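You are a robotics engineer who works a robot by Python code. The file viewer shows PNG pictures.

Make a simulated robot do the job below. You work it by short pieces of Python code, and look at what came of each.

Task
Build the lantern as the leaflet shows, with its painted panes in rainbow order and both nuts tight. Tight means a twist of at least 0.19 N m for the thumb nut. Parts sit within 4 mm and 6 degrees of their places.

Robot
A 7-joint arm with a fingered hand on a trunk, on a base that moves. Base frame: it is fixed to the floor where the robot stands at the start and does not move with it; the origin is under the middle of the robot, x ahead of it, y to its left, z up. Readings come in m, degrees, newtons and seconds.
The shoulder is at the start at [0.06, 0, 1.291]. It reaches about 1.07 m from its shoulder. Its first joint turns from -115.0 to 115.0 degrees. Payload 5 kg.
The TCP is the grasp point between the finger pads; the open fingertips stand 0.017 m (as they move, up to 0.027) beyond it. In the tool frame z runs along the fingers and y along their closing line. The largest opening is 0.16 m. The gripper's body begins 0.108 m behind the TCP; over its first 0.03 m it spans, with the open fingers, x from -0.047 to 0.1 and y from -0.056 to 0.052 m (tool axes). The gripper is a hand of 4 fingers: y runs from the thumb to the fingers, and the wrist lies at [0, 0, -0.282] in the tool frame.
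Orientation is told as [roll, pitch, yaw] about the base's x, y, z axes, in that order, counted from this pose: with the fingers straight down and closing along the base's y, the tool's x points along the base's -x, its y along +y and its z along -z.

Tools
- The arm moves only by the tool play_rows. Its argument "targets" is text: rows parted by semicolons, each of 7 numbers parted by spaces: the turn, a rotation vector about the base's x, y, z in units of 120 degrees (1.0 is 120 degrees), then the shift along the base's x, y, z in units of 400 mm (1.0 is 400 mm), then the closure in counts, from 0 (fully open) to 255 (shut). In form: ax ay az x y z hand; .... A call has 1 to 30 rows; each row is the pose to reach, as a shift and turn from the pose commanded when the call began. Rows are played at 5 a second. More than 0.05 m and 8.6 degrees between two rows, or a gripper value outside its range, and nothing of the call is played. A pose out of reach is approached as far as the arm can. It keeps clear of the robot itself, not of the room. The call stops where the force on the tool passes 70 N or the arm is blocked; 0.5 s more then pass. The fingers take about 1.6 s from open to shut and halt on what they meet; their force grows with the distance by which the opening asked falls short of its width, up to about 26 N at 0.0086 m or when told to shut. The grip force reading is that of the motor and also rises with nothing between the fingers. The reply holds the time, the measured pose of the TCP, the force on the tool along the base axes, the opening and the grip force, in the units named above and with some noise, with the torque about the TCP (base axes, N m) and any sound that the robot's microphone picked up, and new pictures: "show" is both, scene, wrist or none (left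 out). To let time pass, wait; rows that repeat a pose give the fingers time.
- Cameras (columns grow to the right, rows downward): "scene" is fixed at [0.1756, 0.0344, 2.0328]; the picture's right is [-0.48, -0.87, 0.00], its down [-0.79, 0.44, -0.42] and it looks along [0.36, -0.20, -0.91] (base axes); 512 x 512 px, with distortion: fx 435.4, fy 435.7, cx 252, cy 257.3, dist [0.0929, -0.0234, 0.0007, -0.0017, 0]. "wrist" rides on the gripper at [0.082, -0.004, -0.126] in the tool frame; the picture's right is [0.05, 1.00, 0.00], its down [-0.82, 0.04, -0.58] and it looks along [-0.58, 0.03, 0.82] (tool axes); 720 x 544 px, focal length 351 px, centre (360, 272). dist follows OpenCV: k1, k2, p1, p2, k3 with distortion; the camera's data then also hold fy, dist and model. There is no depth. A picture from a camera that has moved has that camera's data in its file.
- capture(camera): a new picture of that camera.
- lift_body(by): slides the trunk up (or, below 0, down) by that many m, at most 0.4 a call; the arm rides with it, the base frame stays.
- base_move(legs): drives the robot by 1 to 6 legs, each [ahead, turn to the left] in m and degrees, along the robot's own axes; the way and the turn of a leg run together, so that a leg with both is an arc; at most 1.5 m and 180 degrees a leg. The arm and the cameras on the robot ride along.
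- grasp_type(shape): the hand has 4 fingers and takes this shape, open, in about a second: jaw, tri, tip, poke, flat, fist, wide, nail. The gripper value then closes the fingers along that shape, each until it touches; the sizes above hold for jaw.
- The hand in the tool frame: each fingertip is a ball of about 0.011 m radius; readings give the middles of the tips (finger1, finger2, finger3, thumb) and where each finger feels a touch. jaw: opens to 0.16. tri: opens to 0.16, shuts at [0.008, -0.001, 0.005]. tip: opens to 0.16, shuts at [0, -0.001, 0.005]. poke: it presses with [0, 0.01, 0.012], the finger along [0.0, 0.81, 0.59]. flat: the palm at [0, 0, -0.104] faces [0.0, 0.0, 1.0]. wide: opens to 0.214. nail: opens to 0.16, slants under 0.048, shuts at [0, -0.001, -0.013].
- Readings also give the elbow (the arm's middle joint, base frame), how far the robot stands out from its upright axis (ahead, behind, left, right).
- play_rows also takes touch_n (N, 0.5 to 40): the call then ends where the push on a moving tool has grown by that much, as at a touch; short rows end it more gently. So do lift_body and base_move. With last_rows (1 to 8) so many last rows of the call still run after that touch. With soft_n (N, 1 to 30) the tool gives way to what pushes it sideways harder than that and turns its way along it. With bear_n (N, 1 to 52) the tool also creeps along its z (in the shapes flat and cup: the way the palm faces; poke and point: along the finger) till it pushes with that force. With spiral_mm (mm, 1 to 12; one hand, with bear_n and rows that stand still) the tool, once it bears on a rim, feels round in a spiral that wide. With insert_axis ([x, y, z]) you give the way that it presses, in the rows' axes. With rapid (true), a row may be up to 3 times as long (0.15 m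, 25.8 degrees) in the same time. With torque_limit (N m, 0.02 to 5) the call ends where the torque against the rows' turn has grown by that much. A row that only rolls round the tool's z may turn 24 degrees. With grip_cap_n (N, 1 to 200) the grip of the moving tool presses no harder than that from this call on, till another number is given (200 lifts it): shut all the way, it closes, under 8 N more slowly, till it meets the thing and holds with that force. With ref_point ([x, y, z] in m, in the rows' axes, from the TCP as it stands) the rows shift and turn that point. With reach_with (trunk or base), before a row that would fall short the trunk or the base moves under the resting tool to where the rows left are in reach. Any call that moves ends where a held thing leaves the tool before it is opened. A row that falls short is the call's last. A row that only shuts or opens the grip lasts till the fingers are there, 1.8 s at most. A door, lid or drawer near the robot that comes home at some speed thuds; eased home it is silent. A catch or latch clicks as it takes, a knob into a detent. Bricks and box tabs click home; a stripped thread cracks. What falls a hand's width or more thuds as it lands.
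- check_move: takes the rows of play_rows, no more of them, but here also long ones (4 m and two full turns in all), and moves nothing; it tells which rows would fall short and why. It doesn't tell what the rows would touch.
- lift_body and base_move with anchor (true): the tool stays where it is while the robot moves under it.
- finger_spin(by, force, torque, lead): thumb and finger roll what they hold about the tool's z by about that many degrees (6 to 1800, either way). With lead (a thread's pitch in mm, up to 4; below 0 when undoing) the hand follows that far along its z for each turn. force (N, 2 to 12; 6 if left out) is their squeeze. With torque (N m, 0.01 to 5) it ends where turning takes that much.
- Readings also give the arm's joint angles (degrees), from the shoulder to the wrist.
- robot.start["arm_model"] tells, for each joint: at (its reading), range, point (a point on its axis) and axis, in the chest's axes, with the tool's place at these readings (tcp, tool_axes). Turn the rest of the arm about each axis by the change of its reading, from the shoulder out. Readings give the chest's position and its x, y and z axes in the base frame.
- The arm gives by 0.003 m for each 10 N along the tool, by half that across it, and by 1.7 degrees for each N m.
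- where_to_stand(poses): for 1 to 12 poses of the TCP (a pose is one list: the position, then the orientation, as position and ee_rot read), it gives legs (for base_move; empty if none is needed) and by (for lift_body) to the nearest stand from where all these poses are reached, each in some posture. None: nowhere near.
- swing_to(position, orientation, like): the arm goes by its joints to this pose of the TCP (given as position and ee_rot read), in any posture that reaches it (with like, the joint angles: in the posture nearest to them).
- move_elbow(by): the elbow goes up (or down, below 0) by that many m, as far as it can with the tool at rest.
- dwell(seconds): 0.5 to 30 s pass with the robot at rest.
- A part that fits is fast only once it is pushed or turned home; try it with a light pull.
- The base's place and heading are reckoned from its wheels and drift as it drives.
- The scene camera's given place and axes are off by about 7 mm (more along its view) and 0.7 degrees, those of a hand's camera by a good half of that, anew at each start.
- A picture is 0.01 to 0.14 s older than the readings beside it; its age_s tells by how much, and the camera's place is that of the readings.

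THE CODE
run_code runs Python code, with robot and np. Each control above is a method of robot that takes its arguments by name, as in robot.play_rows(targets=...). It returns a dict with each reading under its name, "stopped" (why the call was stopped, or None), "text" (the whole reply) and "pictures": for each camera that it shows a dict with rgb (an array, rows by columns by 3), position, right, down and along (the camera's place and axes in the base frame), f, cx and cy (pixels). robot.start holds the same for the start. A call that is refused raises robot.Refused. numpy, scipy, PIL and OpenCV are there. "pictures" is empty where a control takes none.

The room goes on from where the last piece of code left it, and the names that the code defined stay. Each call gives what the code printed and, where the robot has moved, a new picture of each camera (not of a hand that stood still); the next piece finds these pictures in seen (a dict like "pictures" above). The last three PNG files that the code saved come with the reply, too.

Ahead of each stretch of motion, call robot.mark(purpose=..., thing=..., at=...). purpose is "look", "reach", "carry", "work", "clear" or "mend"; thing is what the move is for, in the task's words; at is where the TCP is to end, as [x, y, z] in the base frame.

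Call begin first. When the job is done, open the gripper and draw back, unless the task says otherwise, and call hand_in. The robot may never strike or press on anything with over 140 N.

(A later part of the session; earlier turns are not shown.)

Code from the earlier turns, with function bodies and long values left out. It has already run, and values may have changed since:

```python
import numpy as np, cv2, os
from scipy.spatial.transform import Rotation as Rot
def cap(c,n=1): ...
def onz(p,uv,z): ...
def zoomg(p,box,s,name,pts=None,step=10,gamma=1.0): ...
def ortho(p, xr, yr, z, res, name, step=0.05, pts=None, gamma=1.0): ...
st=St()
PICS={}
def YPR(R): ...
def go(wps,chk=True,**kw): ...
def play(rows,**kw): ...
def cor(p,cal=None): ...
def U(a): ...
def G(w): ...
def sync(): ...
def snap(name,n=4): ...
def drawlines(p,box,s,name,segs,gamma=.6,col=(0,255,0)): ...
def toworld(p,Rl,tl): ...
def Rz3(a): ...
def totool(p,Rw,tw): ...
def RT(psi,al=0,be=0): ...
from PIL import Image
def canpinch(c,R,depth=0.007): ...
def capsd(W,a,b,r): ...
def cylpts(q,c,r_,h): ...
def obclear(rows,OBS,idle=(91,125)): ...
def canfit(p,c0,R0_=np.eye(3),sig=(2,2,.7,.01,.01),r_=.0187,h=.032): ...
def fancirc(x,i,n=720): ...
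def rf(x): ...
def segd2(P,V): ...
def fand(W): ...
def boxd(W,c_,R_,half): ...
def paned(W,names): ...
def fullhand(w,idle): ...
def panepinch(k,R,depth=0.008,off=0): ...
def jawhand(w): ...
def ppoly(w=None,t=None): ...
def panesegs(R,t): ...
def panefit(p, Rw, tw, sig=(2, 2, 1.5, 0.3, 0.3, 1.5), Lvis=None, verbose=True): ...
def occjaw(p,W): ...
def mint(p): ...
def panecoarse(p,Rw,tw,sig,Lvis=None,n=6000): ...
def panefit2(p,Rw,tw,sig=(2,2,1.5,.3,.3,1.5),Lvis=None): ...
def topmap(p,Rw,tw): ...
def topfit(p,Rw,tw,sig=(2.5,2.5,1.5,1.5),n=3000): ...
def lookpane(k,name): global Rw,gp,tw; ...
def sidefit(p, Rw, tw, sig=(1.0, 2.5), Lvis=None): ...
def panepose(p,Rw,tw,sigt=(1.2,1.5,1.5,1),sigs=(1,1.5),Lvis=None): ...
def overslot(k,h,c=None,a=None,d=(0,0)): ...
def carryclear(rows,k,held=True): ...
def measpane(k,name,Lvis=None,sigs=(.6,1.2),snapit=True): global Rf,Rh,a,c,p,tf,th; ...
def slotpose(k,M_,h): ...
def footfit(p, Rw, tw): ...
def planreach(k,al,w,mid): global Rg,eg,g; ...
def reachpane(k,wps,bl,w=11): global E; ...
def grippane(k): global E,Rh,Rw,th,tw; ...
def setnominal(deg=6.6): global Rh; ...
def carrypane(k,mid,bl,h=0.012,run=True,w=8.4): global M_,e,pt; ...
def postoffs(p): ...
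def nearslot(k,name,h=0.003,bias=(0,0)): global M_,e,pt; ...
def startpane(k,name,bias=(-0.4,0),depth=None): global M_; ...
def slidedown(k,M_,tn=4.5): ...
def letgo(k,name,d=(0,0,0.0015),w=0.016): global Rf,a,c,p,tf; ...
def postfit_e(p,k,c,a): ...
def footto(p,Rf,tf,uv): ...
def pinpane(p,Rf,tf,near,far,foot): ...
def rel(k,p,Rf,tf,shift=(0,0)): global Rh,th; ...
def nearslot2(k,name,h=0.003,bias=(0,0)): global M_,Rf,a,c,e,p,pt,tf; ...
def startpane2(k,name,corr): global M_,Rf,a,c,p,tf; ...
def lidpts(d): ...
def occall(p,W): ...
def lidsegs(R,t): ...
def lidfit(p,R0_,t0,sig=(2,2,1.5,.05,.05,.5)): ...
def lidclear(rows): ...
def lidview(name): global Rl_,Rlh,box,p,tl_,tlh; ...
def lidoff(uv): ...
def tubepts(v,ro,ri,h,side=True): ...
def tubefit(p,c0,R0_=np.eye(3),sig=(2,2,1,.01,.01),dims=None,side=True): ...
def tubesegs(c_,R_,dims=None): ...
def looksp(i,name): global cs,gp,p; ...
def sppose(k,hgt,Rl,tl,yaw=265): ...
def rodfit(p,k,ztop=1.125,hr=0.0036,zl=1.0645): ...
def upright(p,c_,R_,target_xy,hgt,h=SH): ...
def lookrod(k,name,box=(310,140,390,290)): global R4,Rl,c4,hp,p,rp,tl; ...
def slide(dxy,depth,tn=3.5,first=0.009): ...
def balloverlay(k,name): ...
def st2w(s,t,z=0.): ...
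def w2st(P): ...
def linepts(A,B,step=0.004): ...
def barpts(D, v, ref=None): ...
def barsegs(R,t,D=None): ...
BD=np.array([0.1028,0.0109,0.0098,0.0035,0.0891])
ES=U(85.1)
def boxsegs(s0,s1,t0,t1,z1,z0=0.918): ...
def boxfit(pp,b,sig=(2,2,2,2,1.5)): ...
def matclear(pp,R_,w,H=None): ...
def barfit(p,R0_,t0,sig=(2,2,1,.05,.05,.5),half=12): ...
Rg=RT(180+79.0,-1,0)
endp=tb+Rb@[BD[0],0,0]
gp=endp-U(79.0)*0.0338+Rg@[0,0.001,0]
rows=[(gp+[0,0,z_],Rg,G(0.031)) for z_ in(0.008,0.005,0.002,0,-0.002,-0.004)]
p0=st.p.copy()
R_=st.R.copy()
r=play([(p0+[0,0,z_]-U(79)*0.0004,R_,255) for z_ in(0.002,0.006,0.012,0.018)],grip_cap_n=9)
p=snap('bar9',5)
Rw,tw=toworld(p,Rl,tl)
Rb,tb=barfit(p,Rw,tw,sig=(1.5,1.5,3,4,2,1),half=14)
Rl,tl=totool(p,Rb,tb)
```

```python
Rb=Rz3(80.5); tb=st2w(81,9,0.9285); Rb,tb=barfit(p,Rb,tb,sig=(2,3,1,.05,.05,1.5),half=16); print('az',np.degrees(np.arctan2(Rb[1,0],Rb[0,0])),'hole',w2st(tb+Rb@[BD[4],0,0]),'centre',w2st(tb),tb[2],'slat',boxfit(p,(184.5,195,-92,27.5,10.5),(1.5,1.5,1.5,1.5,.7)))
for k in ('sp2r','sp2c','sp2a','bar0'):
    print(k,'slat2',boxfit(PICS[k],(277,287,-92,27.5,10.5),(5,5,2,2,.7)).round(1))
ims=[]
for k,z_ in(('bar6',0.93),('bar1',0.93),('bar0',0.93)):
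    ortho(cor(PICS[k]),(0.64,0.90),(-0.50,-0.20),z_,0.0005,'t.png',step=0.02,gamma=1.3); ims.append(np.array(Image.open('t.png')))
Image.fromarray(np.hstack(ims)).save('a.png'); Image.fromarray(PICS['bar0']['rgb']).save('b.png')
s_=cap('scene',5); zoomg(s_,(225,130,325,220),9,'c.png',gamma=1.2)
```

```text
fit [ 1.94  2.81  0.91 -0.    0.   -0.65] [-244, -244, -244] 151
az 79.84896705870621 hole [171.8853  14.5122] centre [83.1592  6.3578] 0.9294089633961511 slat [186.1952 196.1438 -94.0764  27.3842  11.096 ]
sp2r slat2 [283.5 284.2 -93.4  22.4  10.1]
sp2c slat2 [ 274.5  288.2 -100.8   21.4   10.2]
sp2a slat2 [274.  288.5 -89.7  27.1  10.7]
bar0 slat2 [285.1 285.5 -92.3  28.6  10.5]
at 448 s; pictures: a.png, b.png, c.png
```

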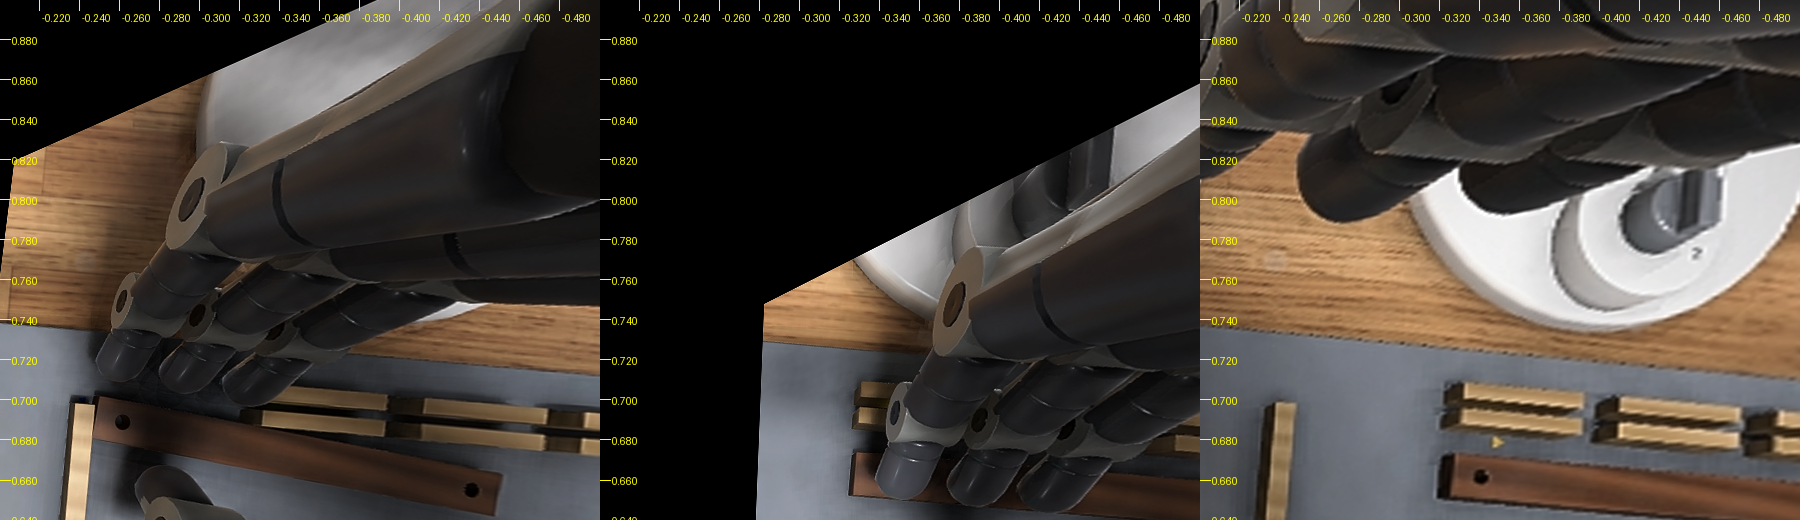

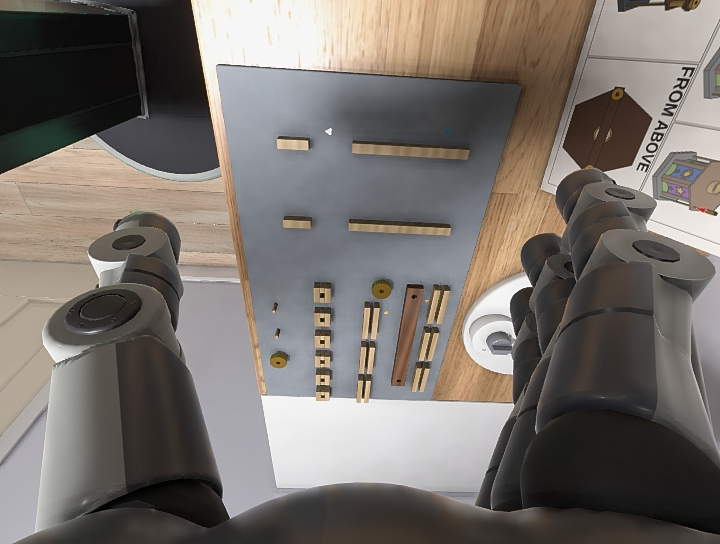

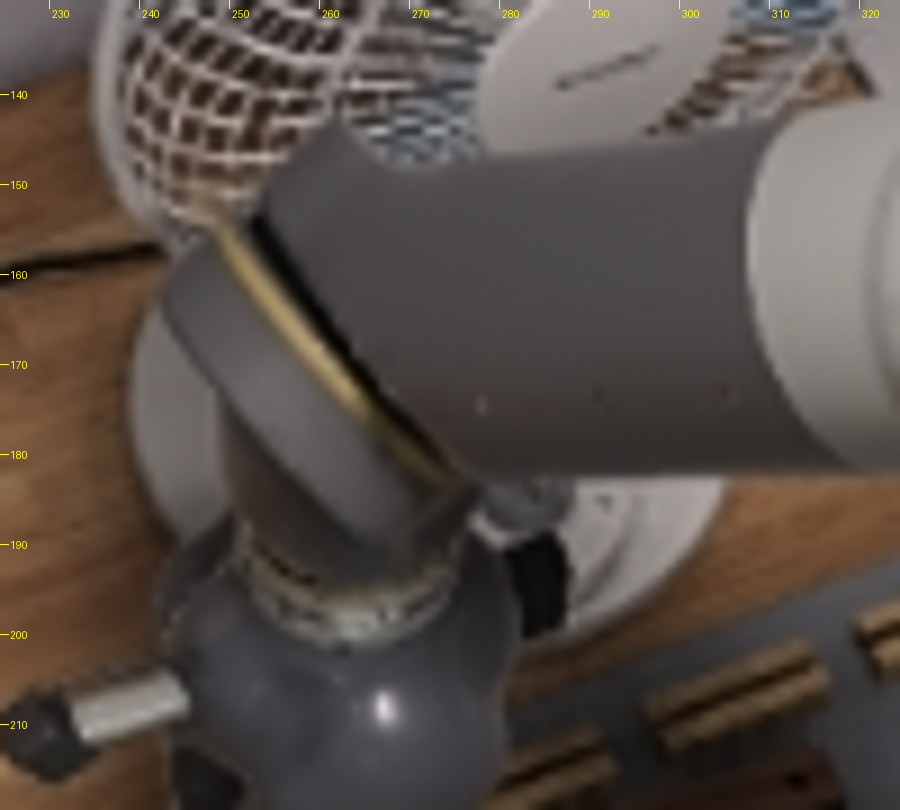

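```python
q=cor(PICS['bar0'])
zoomg(PICS['bar0'],(330,0,660,250),4,'a.png',gamma=1.0)
for uv in((541,190),(600,0),(570,95),(720,243)): X_=onz(q,uv,0.913); print(uv,X_,w2st(X_))
for uv in((352,144),(352,153),(468,150),(468,159),(350,221),(350,230),(451,226),(451,235)): X_=onz(q,uv,0.9285); print(uv,w2st(X_))
print(boxfit(PICS['bar0'],(275,285.5,-92,28,10.5),(1.5,1.5,1.5,1.5,.7)),boxfit(PICS['bar0'],(184.5,195,-92,28,10.5),(1.5,1.5,1.5,1.5,.7)))
```

```text
(541, 190) [ 0.8022 -0.2016  0.913 ] [240.0088 127.0039]
(600, 0) [ 0.8073 -0.0287  0.913 ] [412.7    117.2667]
(570, 95) [ 0.8046 -0.103   0.913 ] [338.5142 120.953 ]
(720, 243) [ 1.0496 -0.2811  0.913 ] [181.9874 380.2937]
(352, 144) [284.4265 -92.2259]
(352, 153) [275.3755 -91.857 ]
(468, 150) [284.6272  27.4228]
(468, 159) [275.4694  29.5677]
(350, 221) [197.2512 -90.9978]
(350, 230) [185.4483 -90.5556]
(451, 226) [196.7084  27.7766]
(451, 235) [184.7588  30.2331]
[275.2592 285.4989 -92.2568  28.5345  10.501 ] [184.8016 195.     -92.8795  27.9798  10.5619]
at 448 s; pictures: a.png
```

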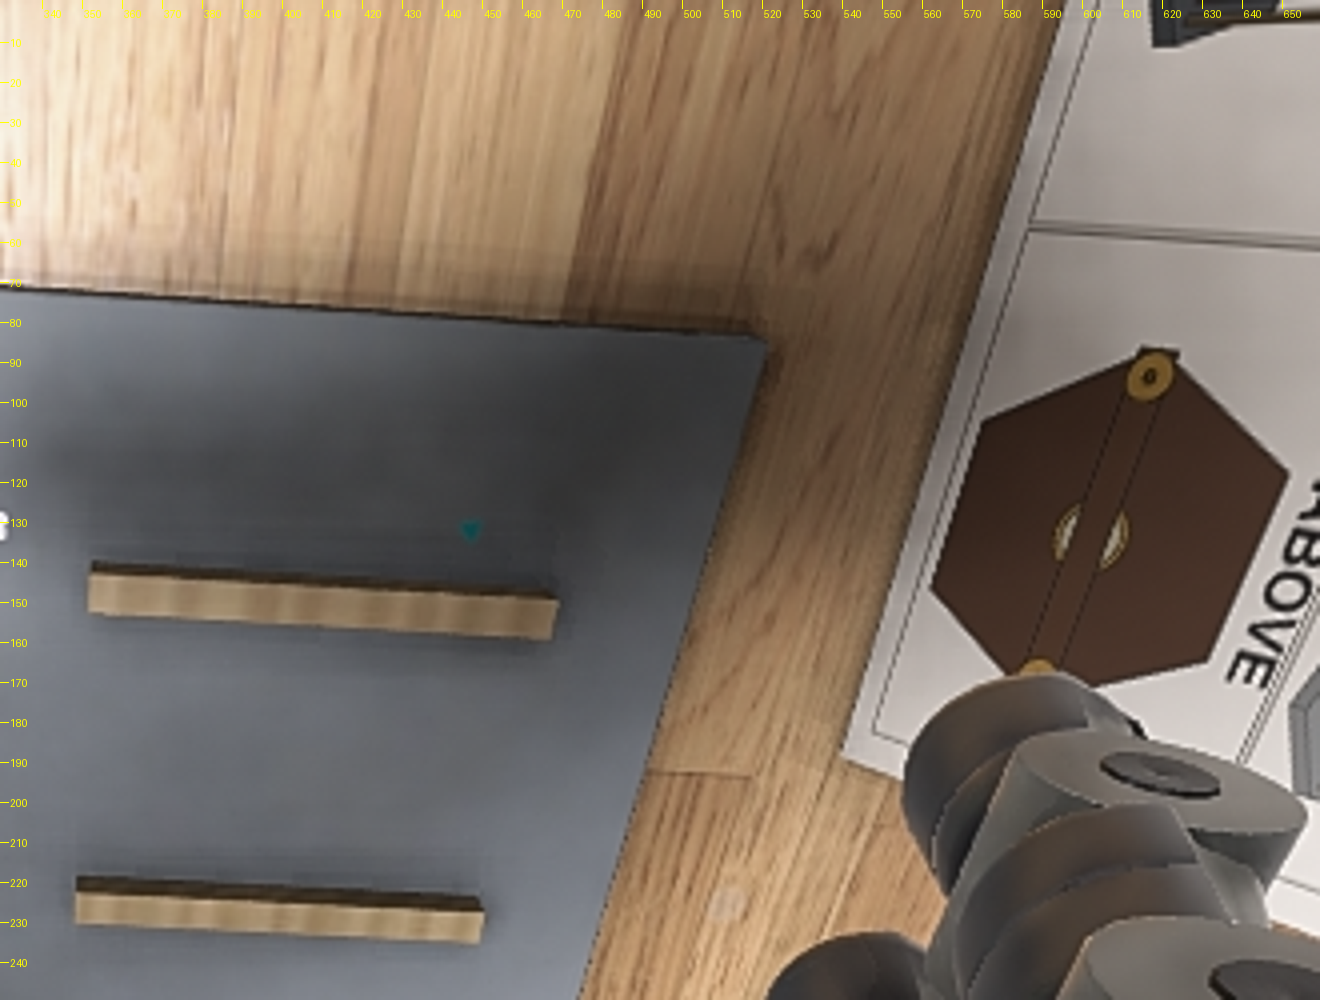

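```python
pin=tb+Rb@[BD[0]-0.0205,0,0]; print(w2st(pin))
Rn=RT(263,-1.5,0); en=YPR(Rn); en[0]=263
up=np.r_[pin[:2],0.972]
H=fullhand(160,(125,)); W=H[:,:3]@Rn.T*1e-3+up; print('fan',(fand(W)-H[:,3]*1e-3).min())
robot.mark(purpose='mend',thing='handle bar',at=list(np.r_[pin[:2],0.925]))
r=go([(st.p+[0,0,0.008],None,G(0.01)),(up,en,G(0.05))],chk=False,blend=0.006)
r=robot.grasp_type(shape='nail'); st.last=r; st.g=0; sync(); print(r['time'],r['fingertips'],r['position'])
hov=np.r_[pin[:2],0.958]
r=play([(st.p+(hov-st.p)*f,Rn,G(0.03)*g_) for f,g_ in((.1,.2),(.25,.4),(.45,.6),(.65,.8),(.85,1),(1,1))]); sync(); print(r['text'])
p=snap('bar10',5)
```

```text
[165.1138  13.8899]
fan 0.043102751869553535
450.4 [[0.0298, 0.1199, -0.0098], [0.0, 0.0891, 0.0066], [-0.0297, 0.1223, -0.0122], [-0.0003, -0.0906, 0.0055]] [0.683, -0.2644, 0.971]
time: 452.1
position: [0.683, -0.2662, 0.9573]
ee_rot: [1.5, -0.1, -97.0]
force: [-0.4, 0.1, 0.6]
torque: [0.0, 0.0, 0.02]
grip_width: 0.067
finger_force: 0.0
shape: nail
fingertips: [[0.03, 0.1251, -0.0147], [0.0005, 0.0339, -0.0104], [-0.0301, 0.1221, -0.0134], [-0.0004, -0.0544, 0.0036]]
joint angles: [27.7, 52.4, 37.1, 99.9, -58.1, 48.9, 14.0]
elbow: [0.39, -0.3331, 1.506]
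joints allow a turn about the tool's z of: [260.0, -190.0]
trunk travel left (down, up): [-0.904, 0.086]
robot x, y, heading: [0.074, -0.1222, -13.4]
stands out: [0.767, 0.302, 0.345, 0.345]
chest position: [0.0717, -0.1249, 1.2944]
chest axes: [[0.973, -0.2308, 0.0], [0.2308, 0.973, 0.0], [0.0, 0.0, 1.0]]
at 453 s; pictures: scene, wrist
```

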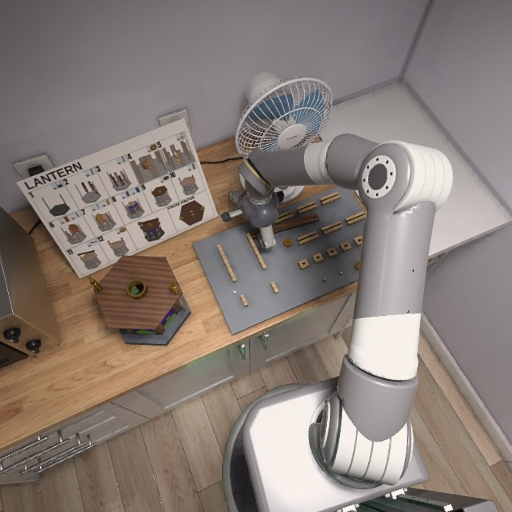

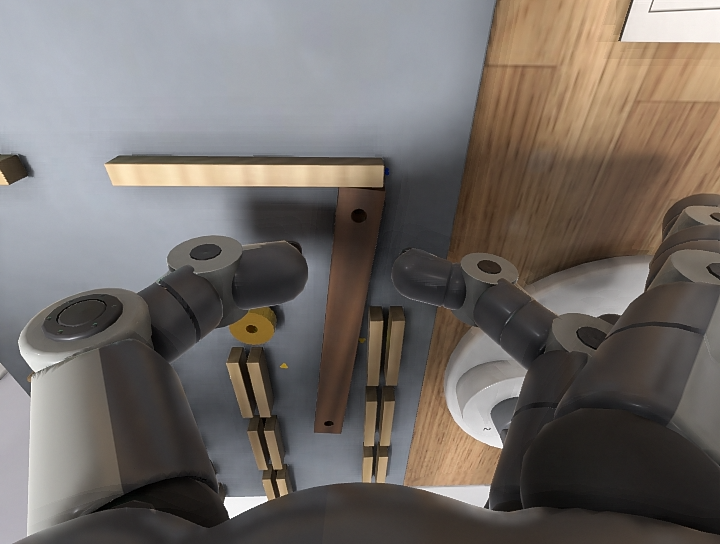

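```python
cp=robot.capture(camera='wrist'); print([k for k in cp]); print(cp['text'])
p=snap('bar10',6); zoomg(p,(150,170,540,340),4,'a.png',gamma=.6)
p['tips']=[[0.03,0.1251,-0.0147],[0,0.03,-0.013],[-0.03,0.1221,-0.0134],[0,-0.032,-0.013]]
Rb,tb=barfit(p,Rb,tb,sig=(2,2,1,.05,.05,1),half=14); Rl,tl=totool(p,Rb,tb); print('end in tool',(tl+Rl@[BD[0],0,0])*1e3,'dir',Rl[:,0])
```

```text
['stopped', 'text', 'taken', 'pictures']
taken
fit [-0.16 -0.26  0.04  0.   -0.01 -1.46] [-319, -319, -319] 182
end in tool [20.7242  2.6761 27.796 ] dir [ 0.9968  0.0804 -0.0012]
at 453 s; pictures: a.png
```

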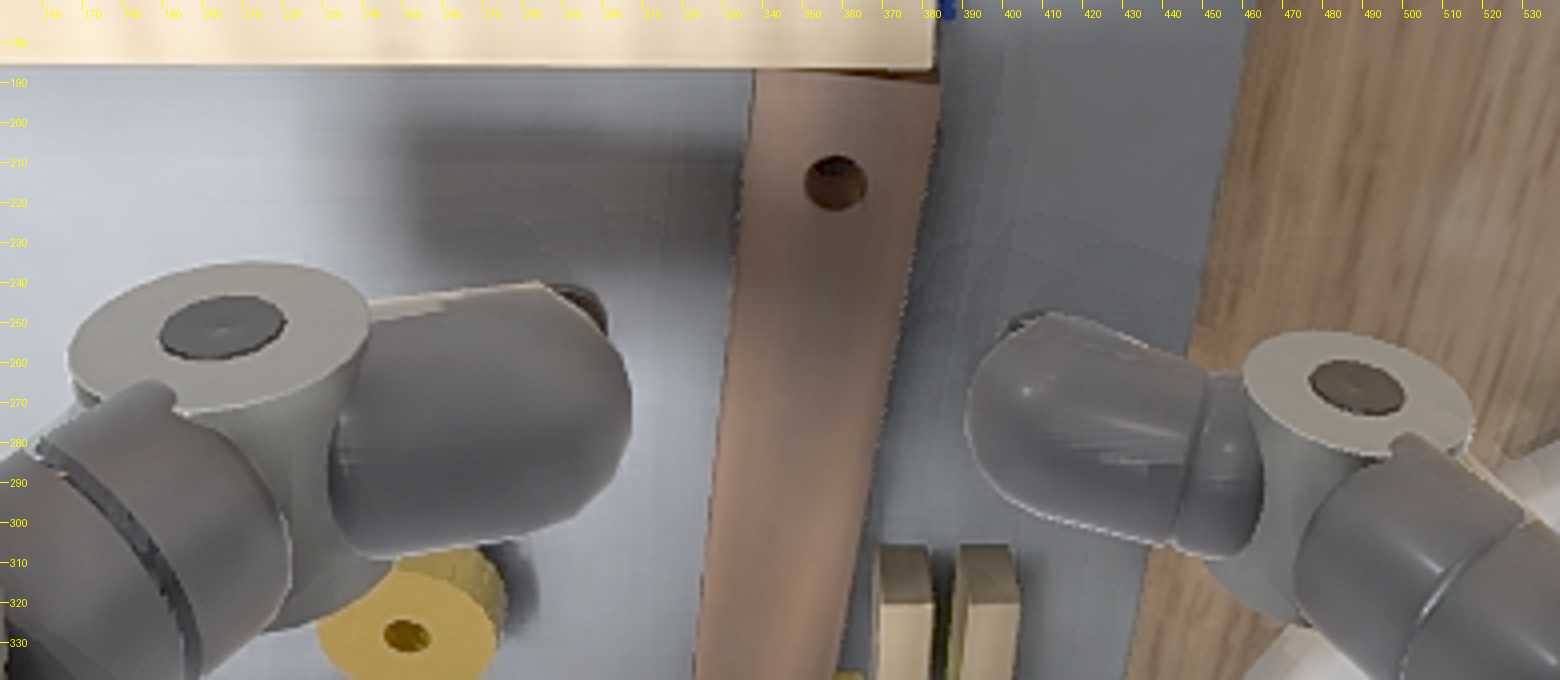

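```python
zoomg(p,(420,230,680,470),4,'a.png',gamma=1.3)
pts=[(530,282),(560,269),(590,260),(620,256),(650,255),(444,390),(447,365),(455,345),(466,328),(449,415),(462,432),(490,446)]
q=cor(p)
def circfit(X_):
    A=np.c_[2*X_[:,:2],np.ones(len(X_))]; s=np.linalg.lstsq(A,(X_[:,:2]**2).sum(1),rcond=None)[0]; return s[:2],np.sqrt(s[2]+s[0]**2+s[1]**2)
for z_ in(0.913,0.925): print(z_,circfit(np.array([onz(q,uv,z_) for uv in pts])))
zoomg(PICS['sp1d'],(385,385,475,480),8,'b.png',gamma=1.6); zoomg(PICS['bar0'],(450,260,540,385),7,'c.png',gamma=1.8)
```

```text
0.913 (array([ 0.8525, -0.4198]), np.float64(0.1128242410399342))
0.925 (array([ 0.8409, -0.4032]), np.float64(0.10486969414559243))
at 453 s; pictures: a.png, b.png, c.png
```

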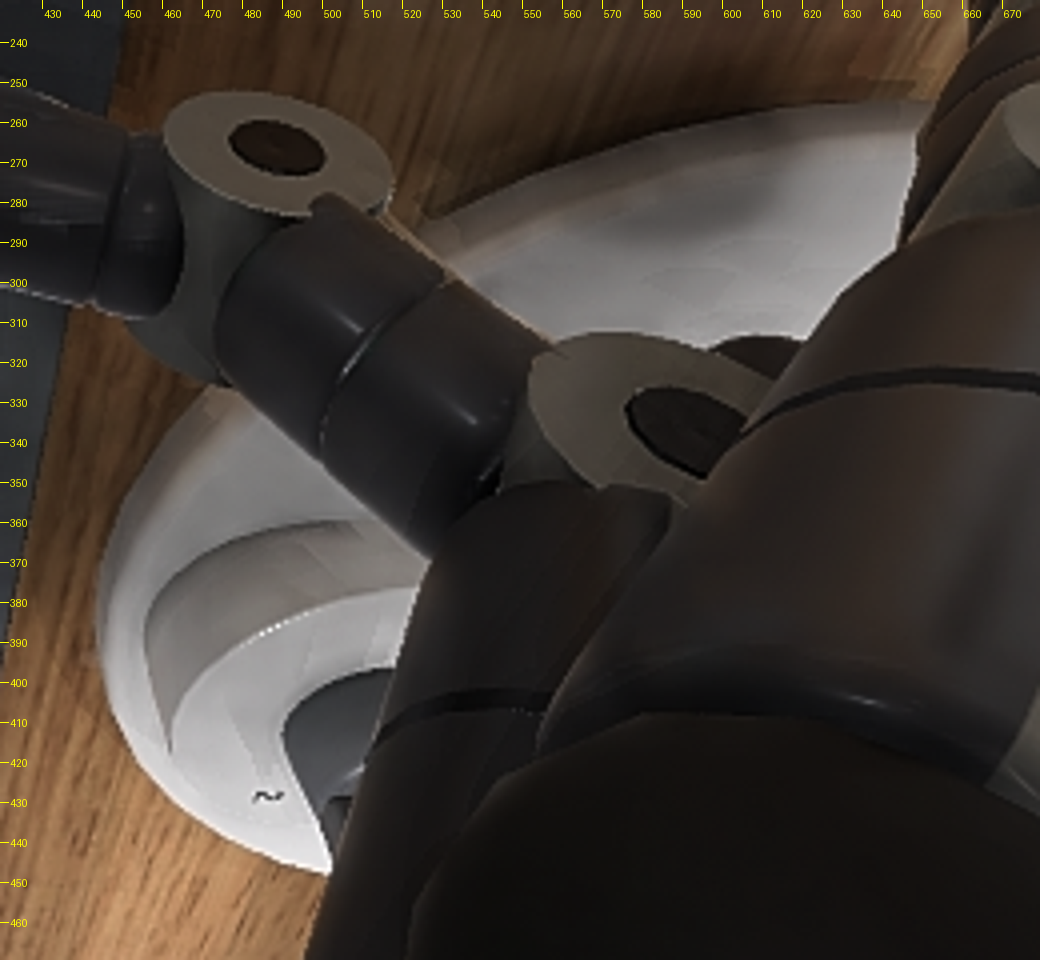

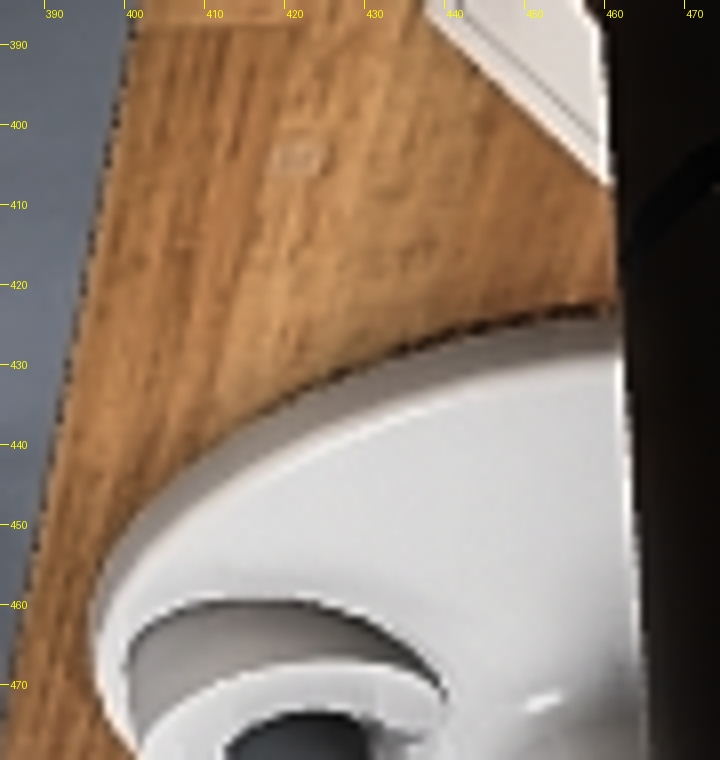

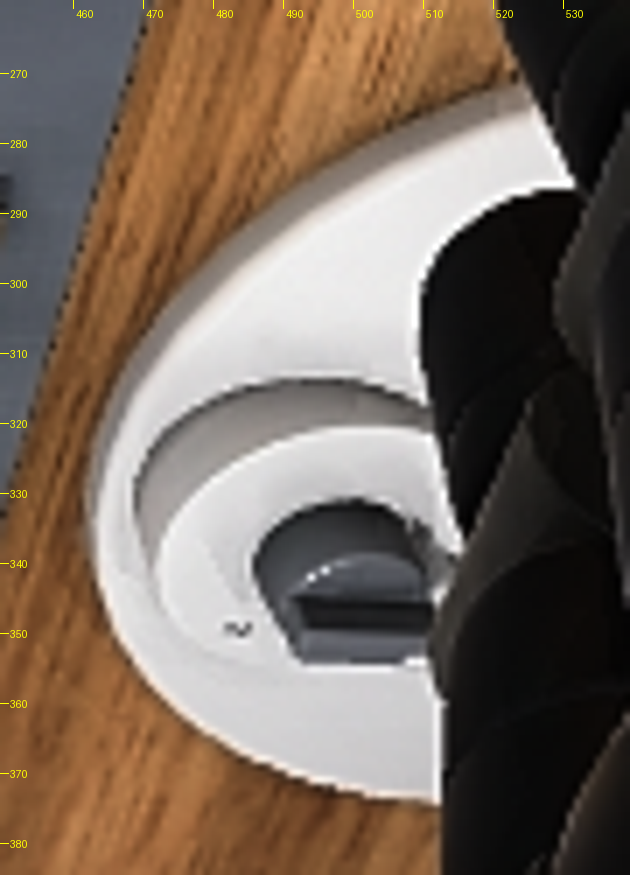

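```python
Rn=RT(263.3,-1,0); pin=tb+Rb@[BD[0]-0.0205,0,0]
gp=pin-[0,0,0.0098]-Rn@np.array([0,-0.0013,0.0013]); print(gp,(gp-st.p)*1e3)
rows=[(gp+[0,0,z_],Rn,G(0.03)) for z_ in(0.031,0.026,0.021,0.016,0.011,0.007,0.004,0.001,-0.002,-0.004,-0.006)]
r=play(rows,touch_n=2.5); sync(); print(r['time'],r['force'],r['torque'],r.get('touch'),r['fingertips'],r['grip_width'],r['stopped'])
p=snap('bar11',5); Rb,tb=barfit(p,Rb,tb,sig=(2,2,1,.05,.05,1),half=14); Rl,tl=totool(p,Rb,tb); print('end in tool',(tl+Rl@[BD[0],0,0])*1e3,'dir',Rl[:,0])
zoomg(p,(150,170,540,340),4,'a.png',gamma=.6)
```

```text
[ 0.6867 -0.2673  0.921 ] [  3.1805  -0.1717 -36.2588]
455.5 [0.3, -1.4, 1.6] [0.02, 0.05, 0.03] [None, None, None, [0.0007, -0.0288, -0.002]] [[0.0305, 0.1242, -0.014], [-0.0002, 0.0254, -0.0119], [-0.03, 0.1217, -0.0125], [0.0008, -0.0278, -0.0141]] 0.0307 stopped in row 10: the force on the tool changed by as much as was asked; the commanded pose now lies on the row's line, as far along as the tool got
fit [ 0.15  0.94 -0.07  0.   -0.01 -0.16] [-292, -292, -292] 165
end in tool [20.8855  0.7332 -8.1034] dir [0.996  0.0888 0.0039]
at 456 s; pictures: scene, wrist, a.png
```

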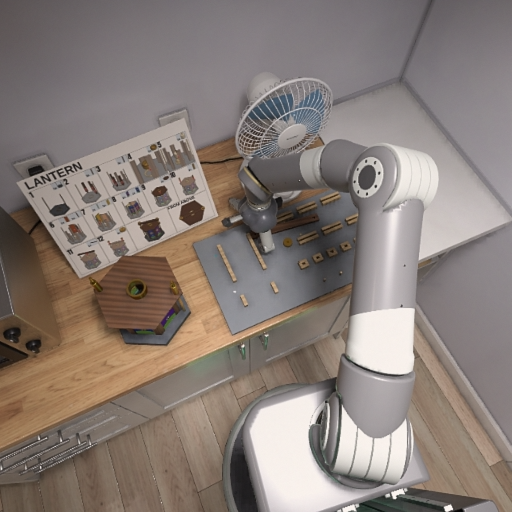

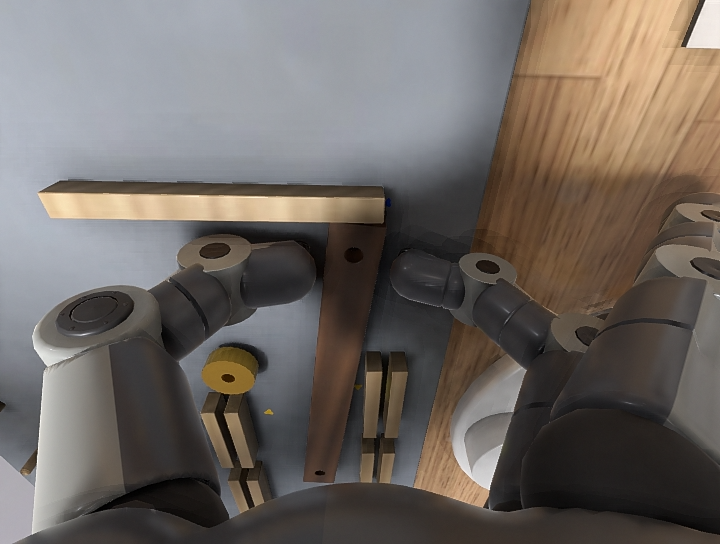

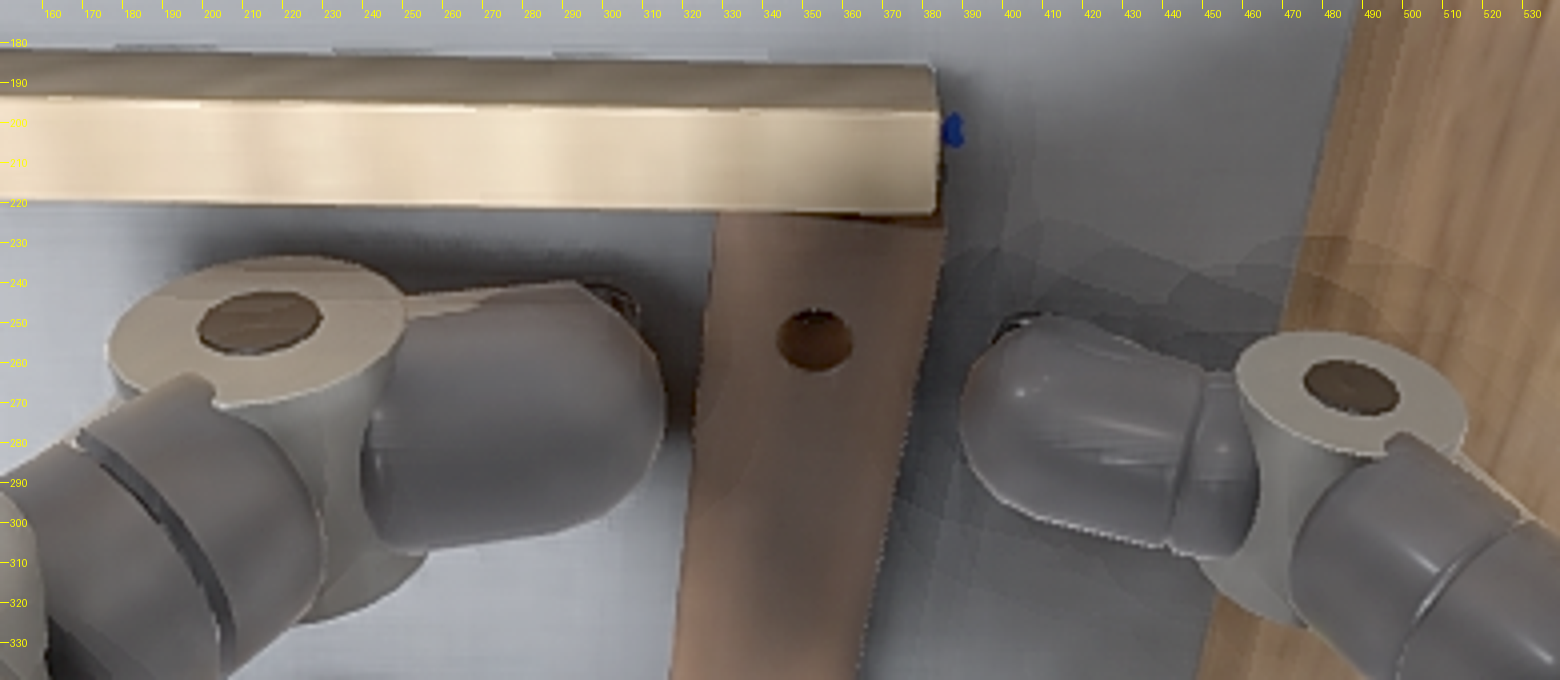

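```python
R_=st.R@Rot.from_euler('x',0.7,degrees=True).as_matrix(); p0=st.p-[0,0,0.0006]
r=play([(p0,R_,255)]*2,bear_n=3,grip_cap_n=5); sync(); print(r['time'],r['force'],r['torque'],r.get('touch'),r['fingertips'],r['grip_width'],r['finger_force'],r['stopped'])
p=snap('bar12',5); Rb,tb=barfit(p,Rb,tb,sig=(2,4,1,2,.3,2),half=20); Rl,tl=totool(p,Rb,tb); print('end in tool',(tl+Rl@[BD[0],0,0])*1e3,'dir',Rl[:,0],'n',Rb[:,2],'az',np.degrees(np.arctan2(Rb[1,0],Rb[0,0])),w2st(tb))
zoomg(p,(220,190,480,340),5,'a.png',gamma=.6)
```

```text
456.4 [-0.7, 0.3, 1.1] [0.0, -0.02, 0.02] [None, [0.0, 0.0151, -0.0053], None, [-0.0012, -0.0161, -0.008]] [[0.0305, 0.1242, -0.014], [-0.0002, 0.0204, -0.0116], [-0.0293, 0.1213, -0.0119], [0.0, -0.0233, -0.0144]] 0.0207 4.8 None
fit [-1.84 -0.85 -0.1   0.53 -0.01  0.04] [-288, -288, -288] 165
end in tool [20.6867  1.0733 -8.5511] dir [0.996  0.0895 0.0062] n [ 0.0091 -0.0022  1.    ] az 78.27048240126527 [81.3017  6.3091]
at 456 s; pictures: scene, wrist, a.png
```

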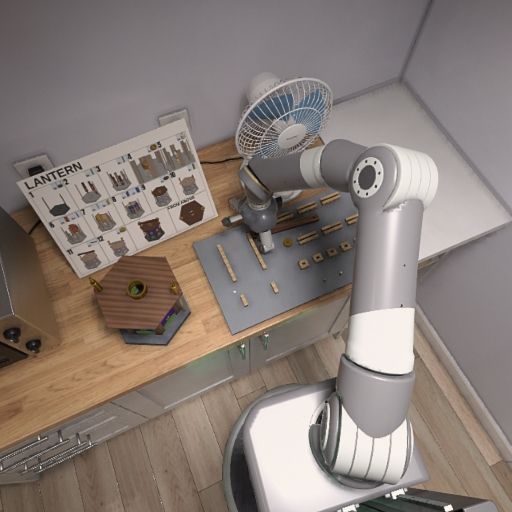

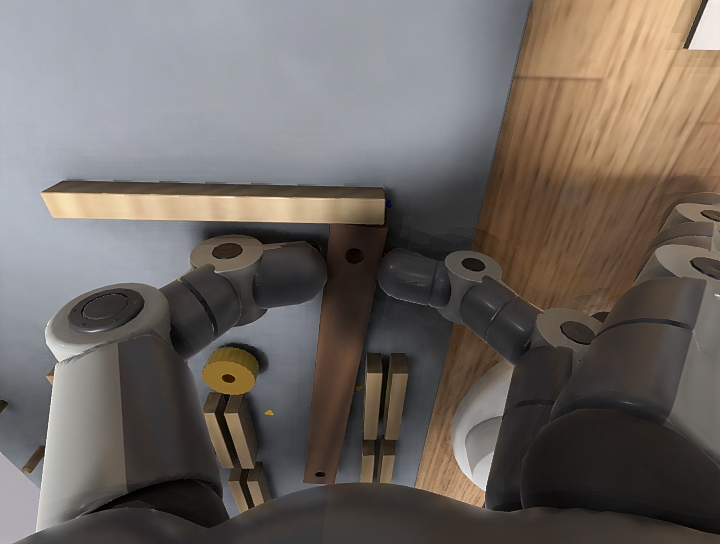

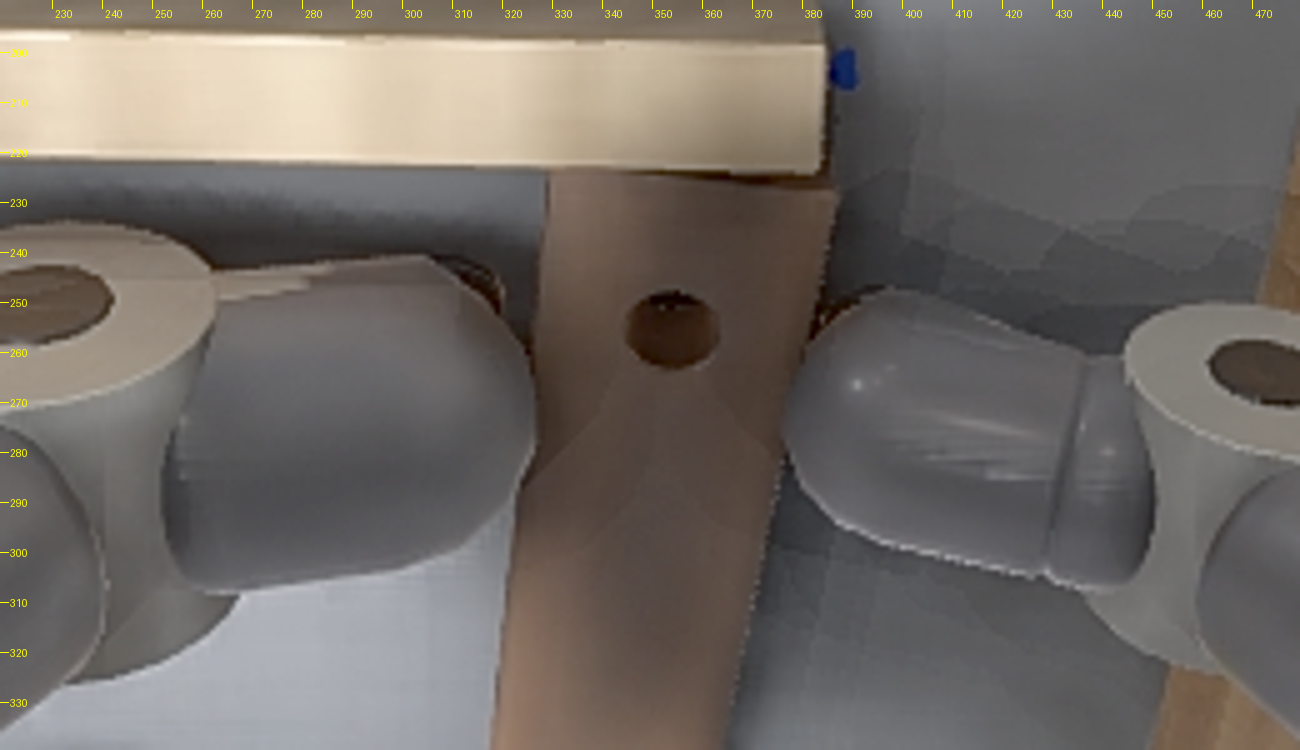

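```python
robot.mark(purpose='carry',thing='handle bar',at=list(st2w(325,-10,0.932)))
p0=st.p.copy(); R_=st.R.copy(); r=play([(p0+[0,0,z_]-ES*0.0007,R_,255) for z_ in(0.003,0.009,0.016)],grip_cap_n=6); sync(); print(r['time'],r['force'],r['finger_force'],r.get('touch'),r['fingertips'],r['stopped'])
p=snap('bar13',5); zoomg(p,(220,190,480,500),3,'b.png',gamma=.6)
best=None
for pit in(0,-4.5):
    Rw,tw=toworld(p,Rl,tl); pv=tw+Rw@[BD[0]-0.0205,0,0]; R2=Rw@Rot.from_euler('y',pit,degrees=True).as_matrix(); t2=pv-R2@[BD[0]-0.0205,0,0]
    Rb,tb=barfit(p,R2,t2,sig=(1.5,4,3,4,1.5,2),half=20); print(pit,'dir',Rb[:,0],'n',Rb[:,2],'ends z',(tb+Rb@[BD[0],0,0])[2],(tb-Rb@[BD[0],0,0])[2],'pinch pt in tool',p['Rt'].T@(tb+Rb@[BD[0]-0.0205,0,0]-p['tcp'])*1e3)
drawlines(p,(220,190,480,500),3,'a.png',barsegs(Rb,tb),col=(255,0,255))
```

```text
457.8 [0.0, 0.0, 0.1] 0.1 None [[0.0305, 0.1242, -0.014], [0.0002, 0.0108, -0.0117], [-0.0302, 0.1228, -0.0139], [0.0003, -0.0161, -0.0148]] stopped in row 3: the held thing left the tool; the commanded pose is now the measured one
fit [-0.29 -1.47 -8.37  9.51  0.58  1.5 ] [-172, -151, -151] 161
0 dir [ 0.1768  0.9842 -0.0079] n [ 0.1729 -0.0232  0.9847] ends z 0.9357759289268536 0.9373960263000515 pinch pt in tool [-0.0256 -1.651   0.3292]
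fit [-0.52 -1.43 -4.9   3.43  2.17  1.65] [-230, -230, -221] 178
-4.5 dir [0.174  0.9839 0.0416] n [ 0.0588 -0.0525  0.9969] ends z 0.9378469420115617 0.9293042378076387 pinch pt in tool [ 0.3303 -1.9049 -0.7278]
at 458 s; pictures: scene, wrist, b.png, a.png
```

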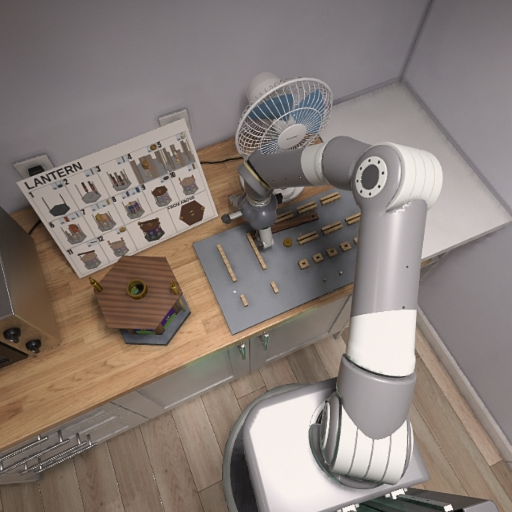

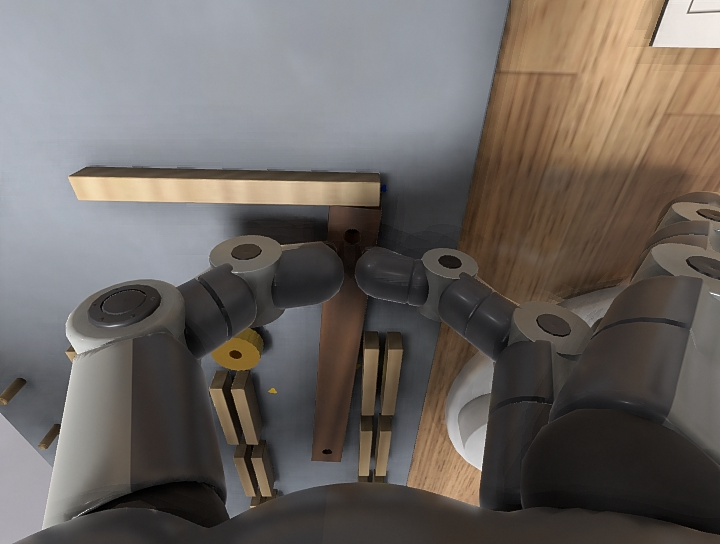

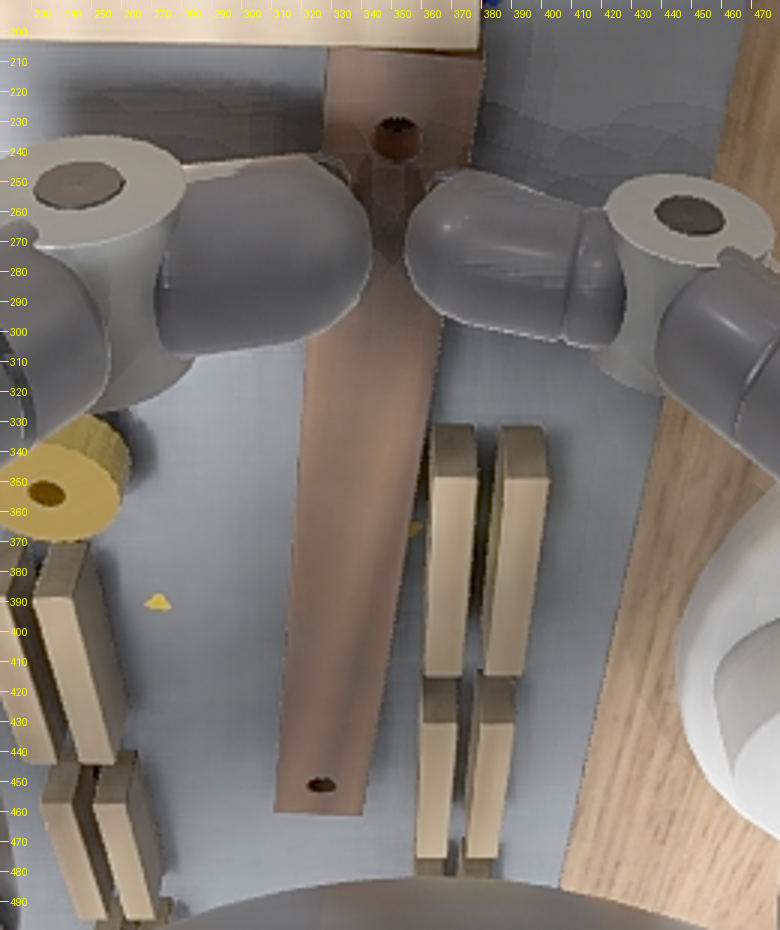

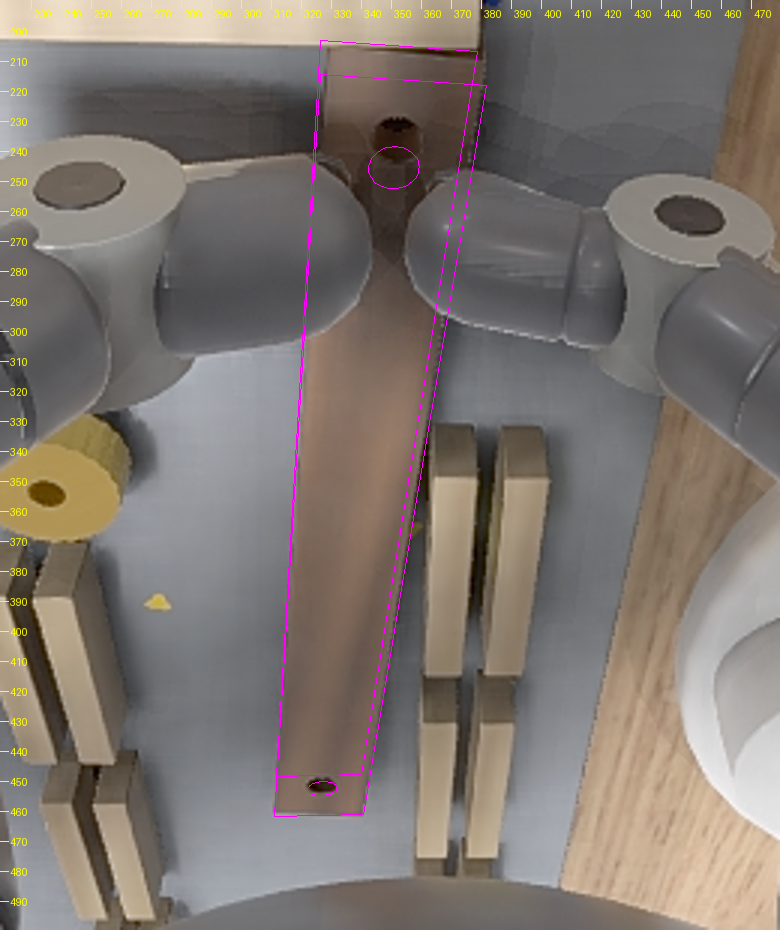

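```python
Rb=Rz3(78.3); tb=st2w(81.3,6.3,0.929); Rb,tb=barfit(p,Rb,tb,sig=(2,2,1,.05,.05,1),half=14); print('az',np.degrees(np.arctan2(Rb[1,0],Rb[0,0])),w2st(tb),tb[2])
Rn=RT(263,0,0); pin=tb+Rb@[BD[0]-0.0215,0,0]
gp=pin-[0,0,0.0098]-Rn@np.array([0,-0.0013,0.0013]); print(gp,(gp-st.p)*1e3)
robot.mark(purpose='mend',thing='handle bar',at=list(gp))
r=play([(st.p,st.R,G(0.029))])
rows=[(gp+[0,0,z_],Rn,G(0.029)) for z_ in(0.011,0.007,0.004,0.001,-0.002,-0.004,-0.006)]
r=play(rows,touch_n=3.5); sync(); print(r['time'],r['force'],r['torque'],r.get('touch'),r['fingertips'],r['grip_width'],r['stopped'])
p=snap('bar14',5); Rb,tb=barfit(p,Rb,tb,sig=(2,2,1,.05,.05,1),half=14); Rl,tl=totool(p,Rb,tb); print('pinch pt in tool',(tl+Rl@[BD[0]-0.0215,0,0])*1e3,'dir',Rl[:,0])
```

```text
fit [ 1.72 -1.53  0.25  0.    0.    1.38] [-245, -245, -245] 162
az 79.6835247509424 [82.8306  8.0279] 0.9292469377656949
[ 0.6861 -0.2682  0.9207] [ -0.2311  -0.4969 -15.5295]
460.5 [-0.6, -0.5, 0.1] [0.02, 0.0, 0.0] [None, None, None, [-0.0004, -0.0279, -0.0016]] [[0.0297, 0.1238, -0.0149], [0.0001, 0.0252, -0.0118], [-0.0299, 0.124, -0.0146], [-0.0001, -0.0262, -0.0142]] 0.0284 stopped in row 6: the force on the tool changed by as much as was asked; the commanded pose now lies on the row's line, as far along as the tool got
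fit [-1.46 -1.19  0.35  0.   -0.01  0.13] [-302, -302, -302] 167
pinch pt in tool [-0.464  -1.8172 -8.3475] dir [ 0.9985  0.054  -0.0019]
at 460 s; pictures: scene, wrist
```

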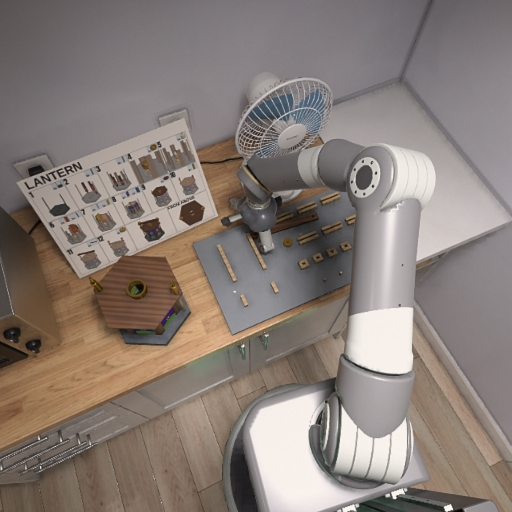

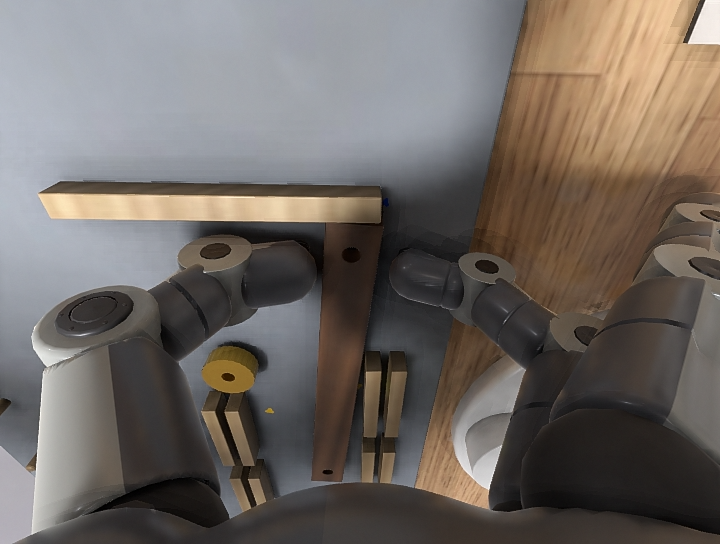

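```python
r=play([(st.p,st.R,G(0.029))]*2+[(st.p,st.R,255)]*3,bear_n=6,grip_cap_n=10); sync(); print(r['time'],r['force'],r['torque'],r.get('touch'),r['fingertips'],r['grip_width'],r['finger_force'],r['stopped'])
p=snap('bar15',5); Rb,tb=barfit(p,Rb,tb,sig=(2,2,1,2,.3,2),half=16); Rl,tl=totool(p,Rb,tb); print('pinch pt in tool',(tl+Rl@[BD[0]-0.0215,0,0])*1e3,'dir',Rl[:,0],'n',Rb[:,2])
zoomg(p,(220,190,480,340),5,'a.png',gamma=.6)
```

```text
462.0 [-0.6, 0.6, 4.7] [-0.05, -0.05, -0.03] [None, [-0.0005, 0.0111, -0.012], [-0.0366, 0.1306, -0.0063], [0.0005, -0.0153, -0.0098]] [[0.03, 0.1184, -0.0088], [0.0001, 0.0182, -0.014], [-0.0303, 0.1193, -0.01], [0.0005, -0.0221, -0.0158]] 0.0209 9.9 None
fit [ 0.97  1.23 -0.68 -1.07 -0.05 -0.07] [-253, -253, -253] 153
pinch pt in tool [ -0.2604  -1.1615 -10.9171] dir [ 0.9984  0.0571 -0.0018] n [-0.0184  0.0024  0.9998]
at 462 s; pictures: scene, wrist, a.png
```

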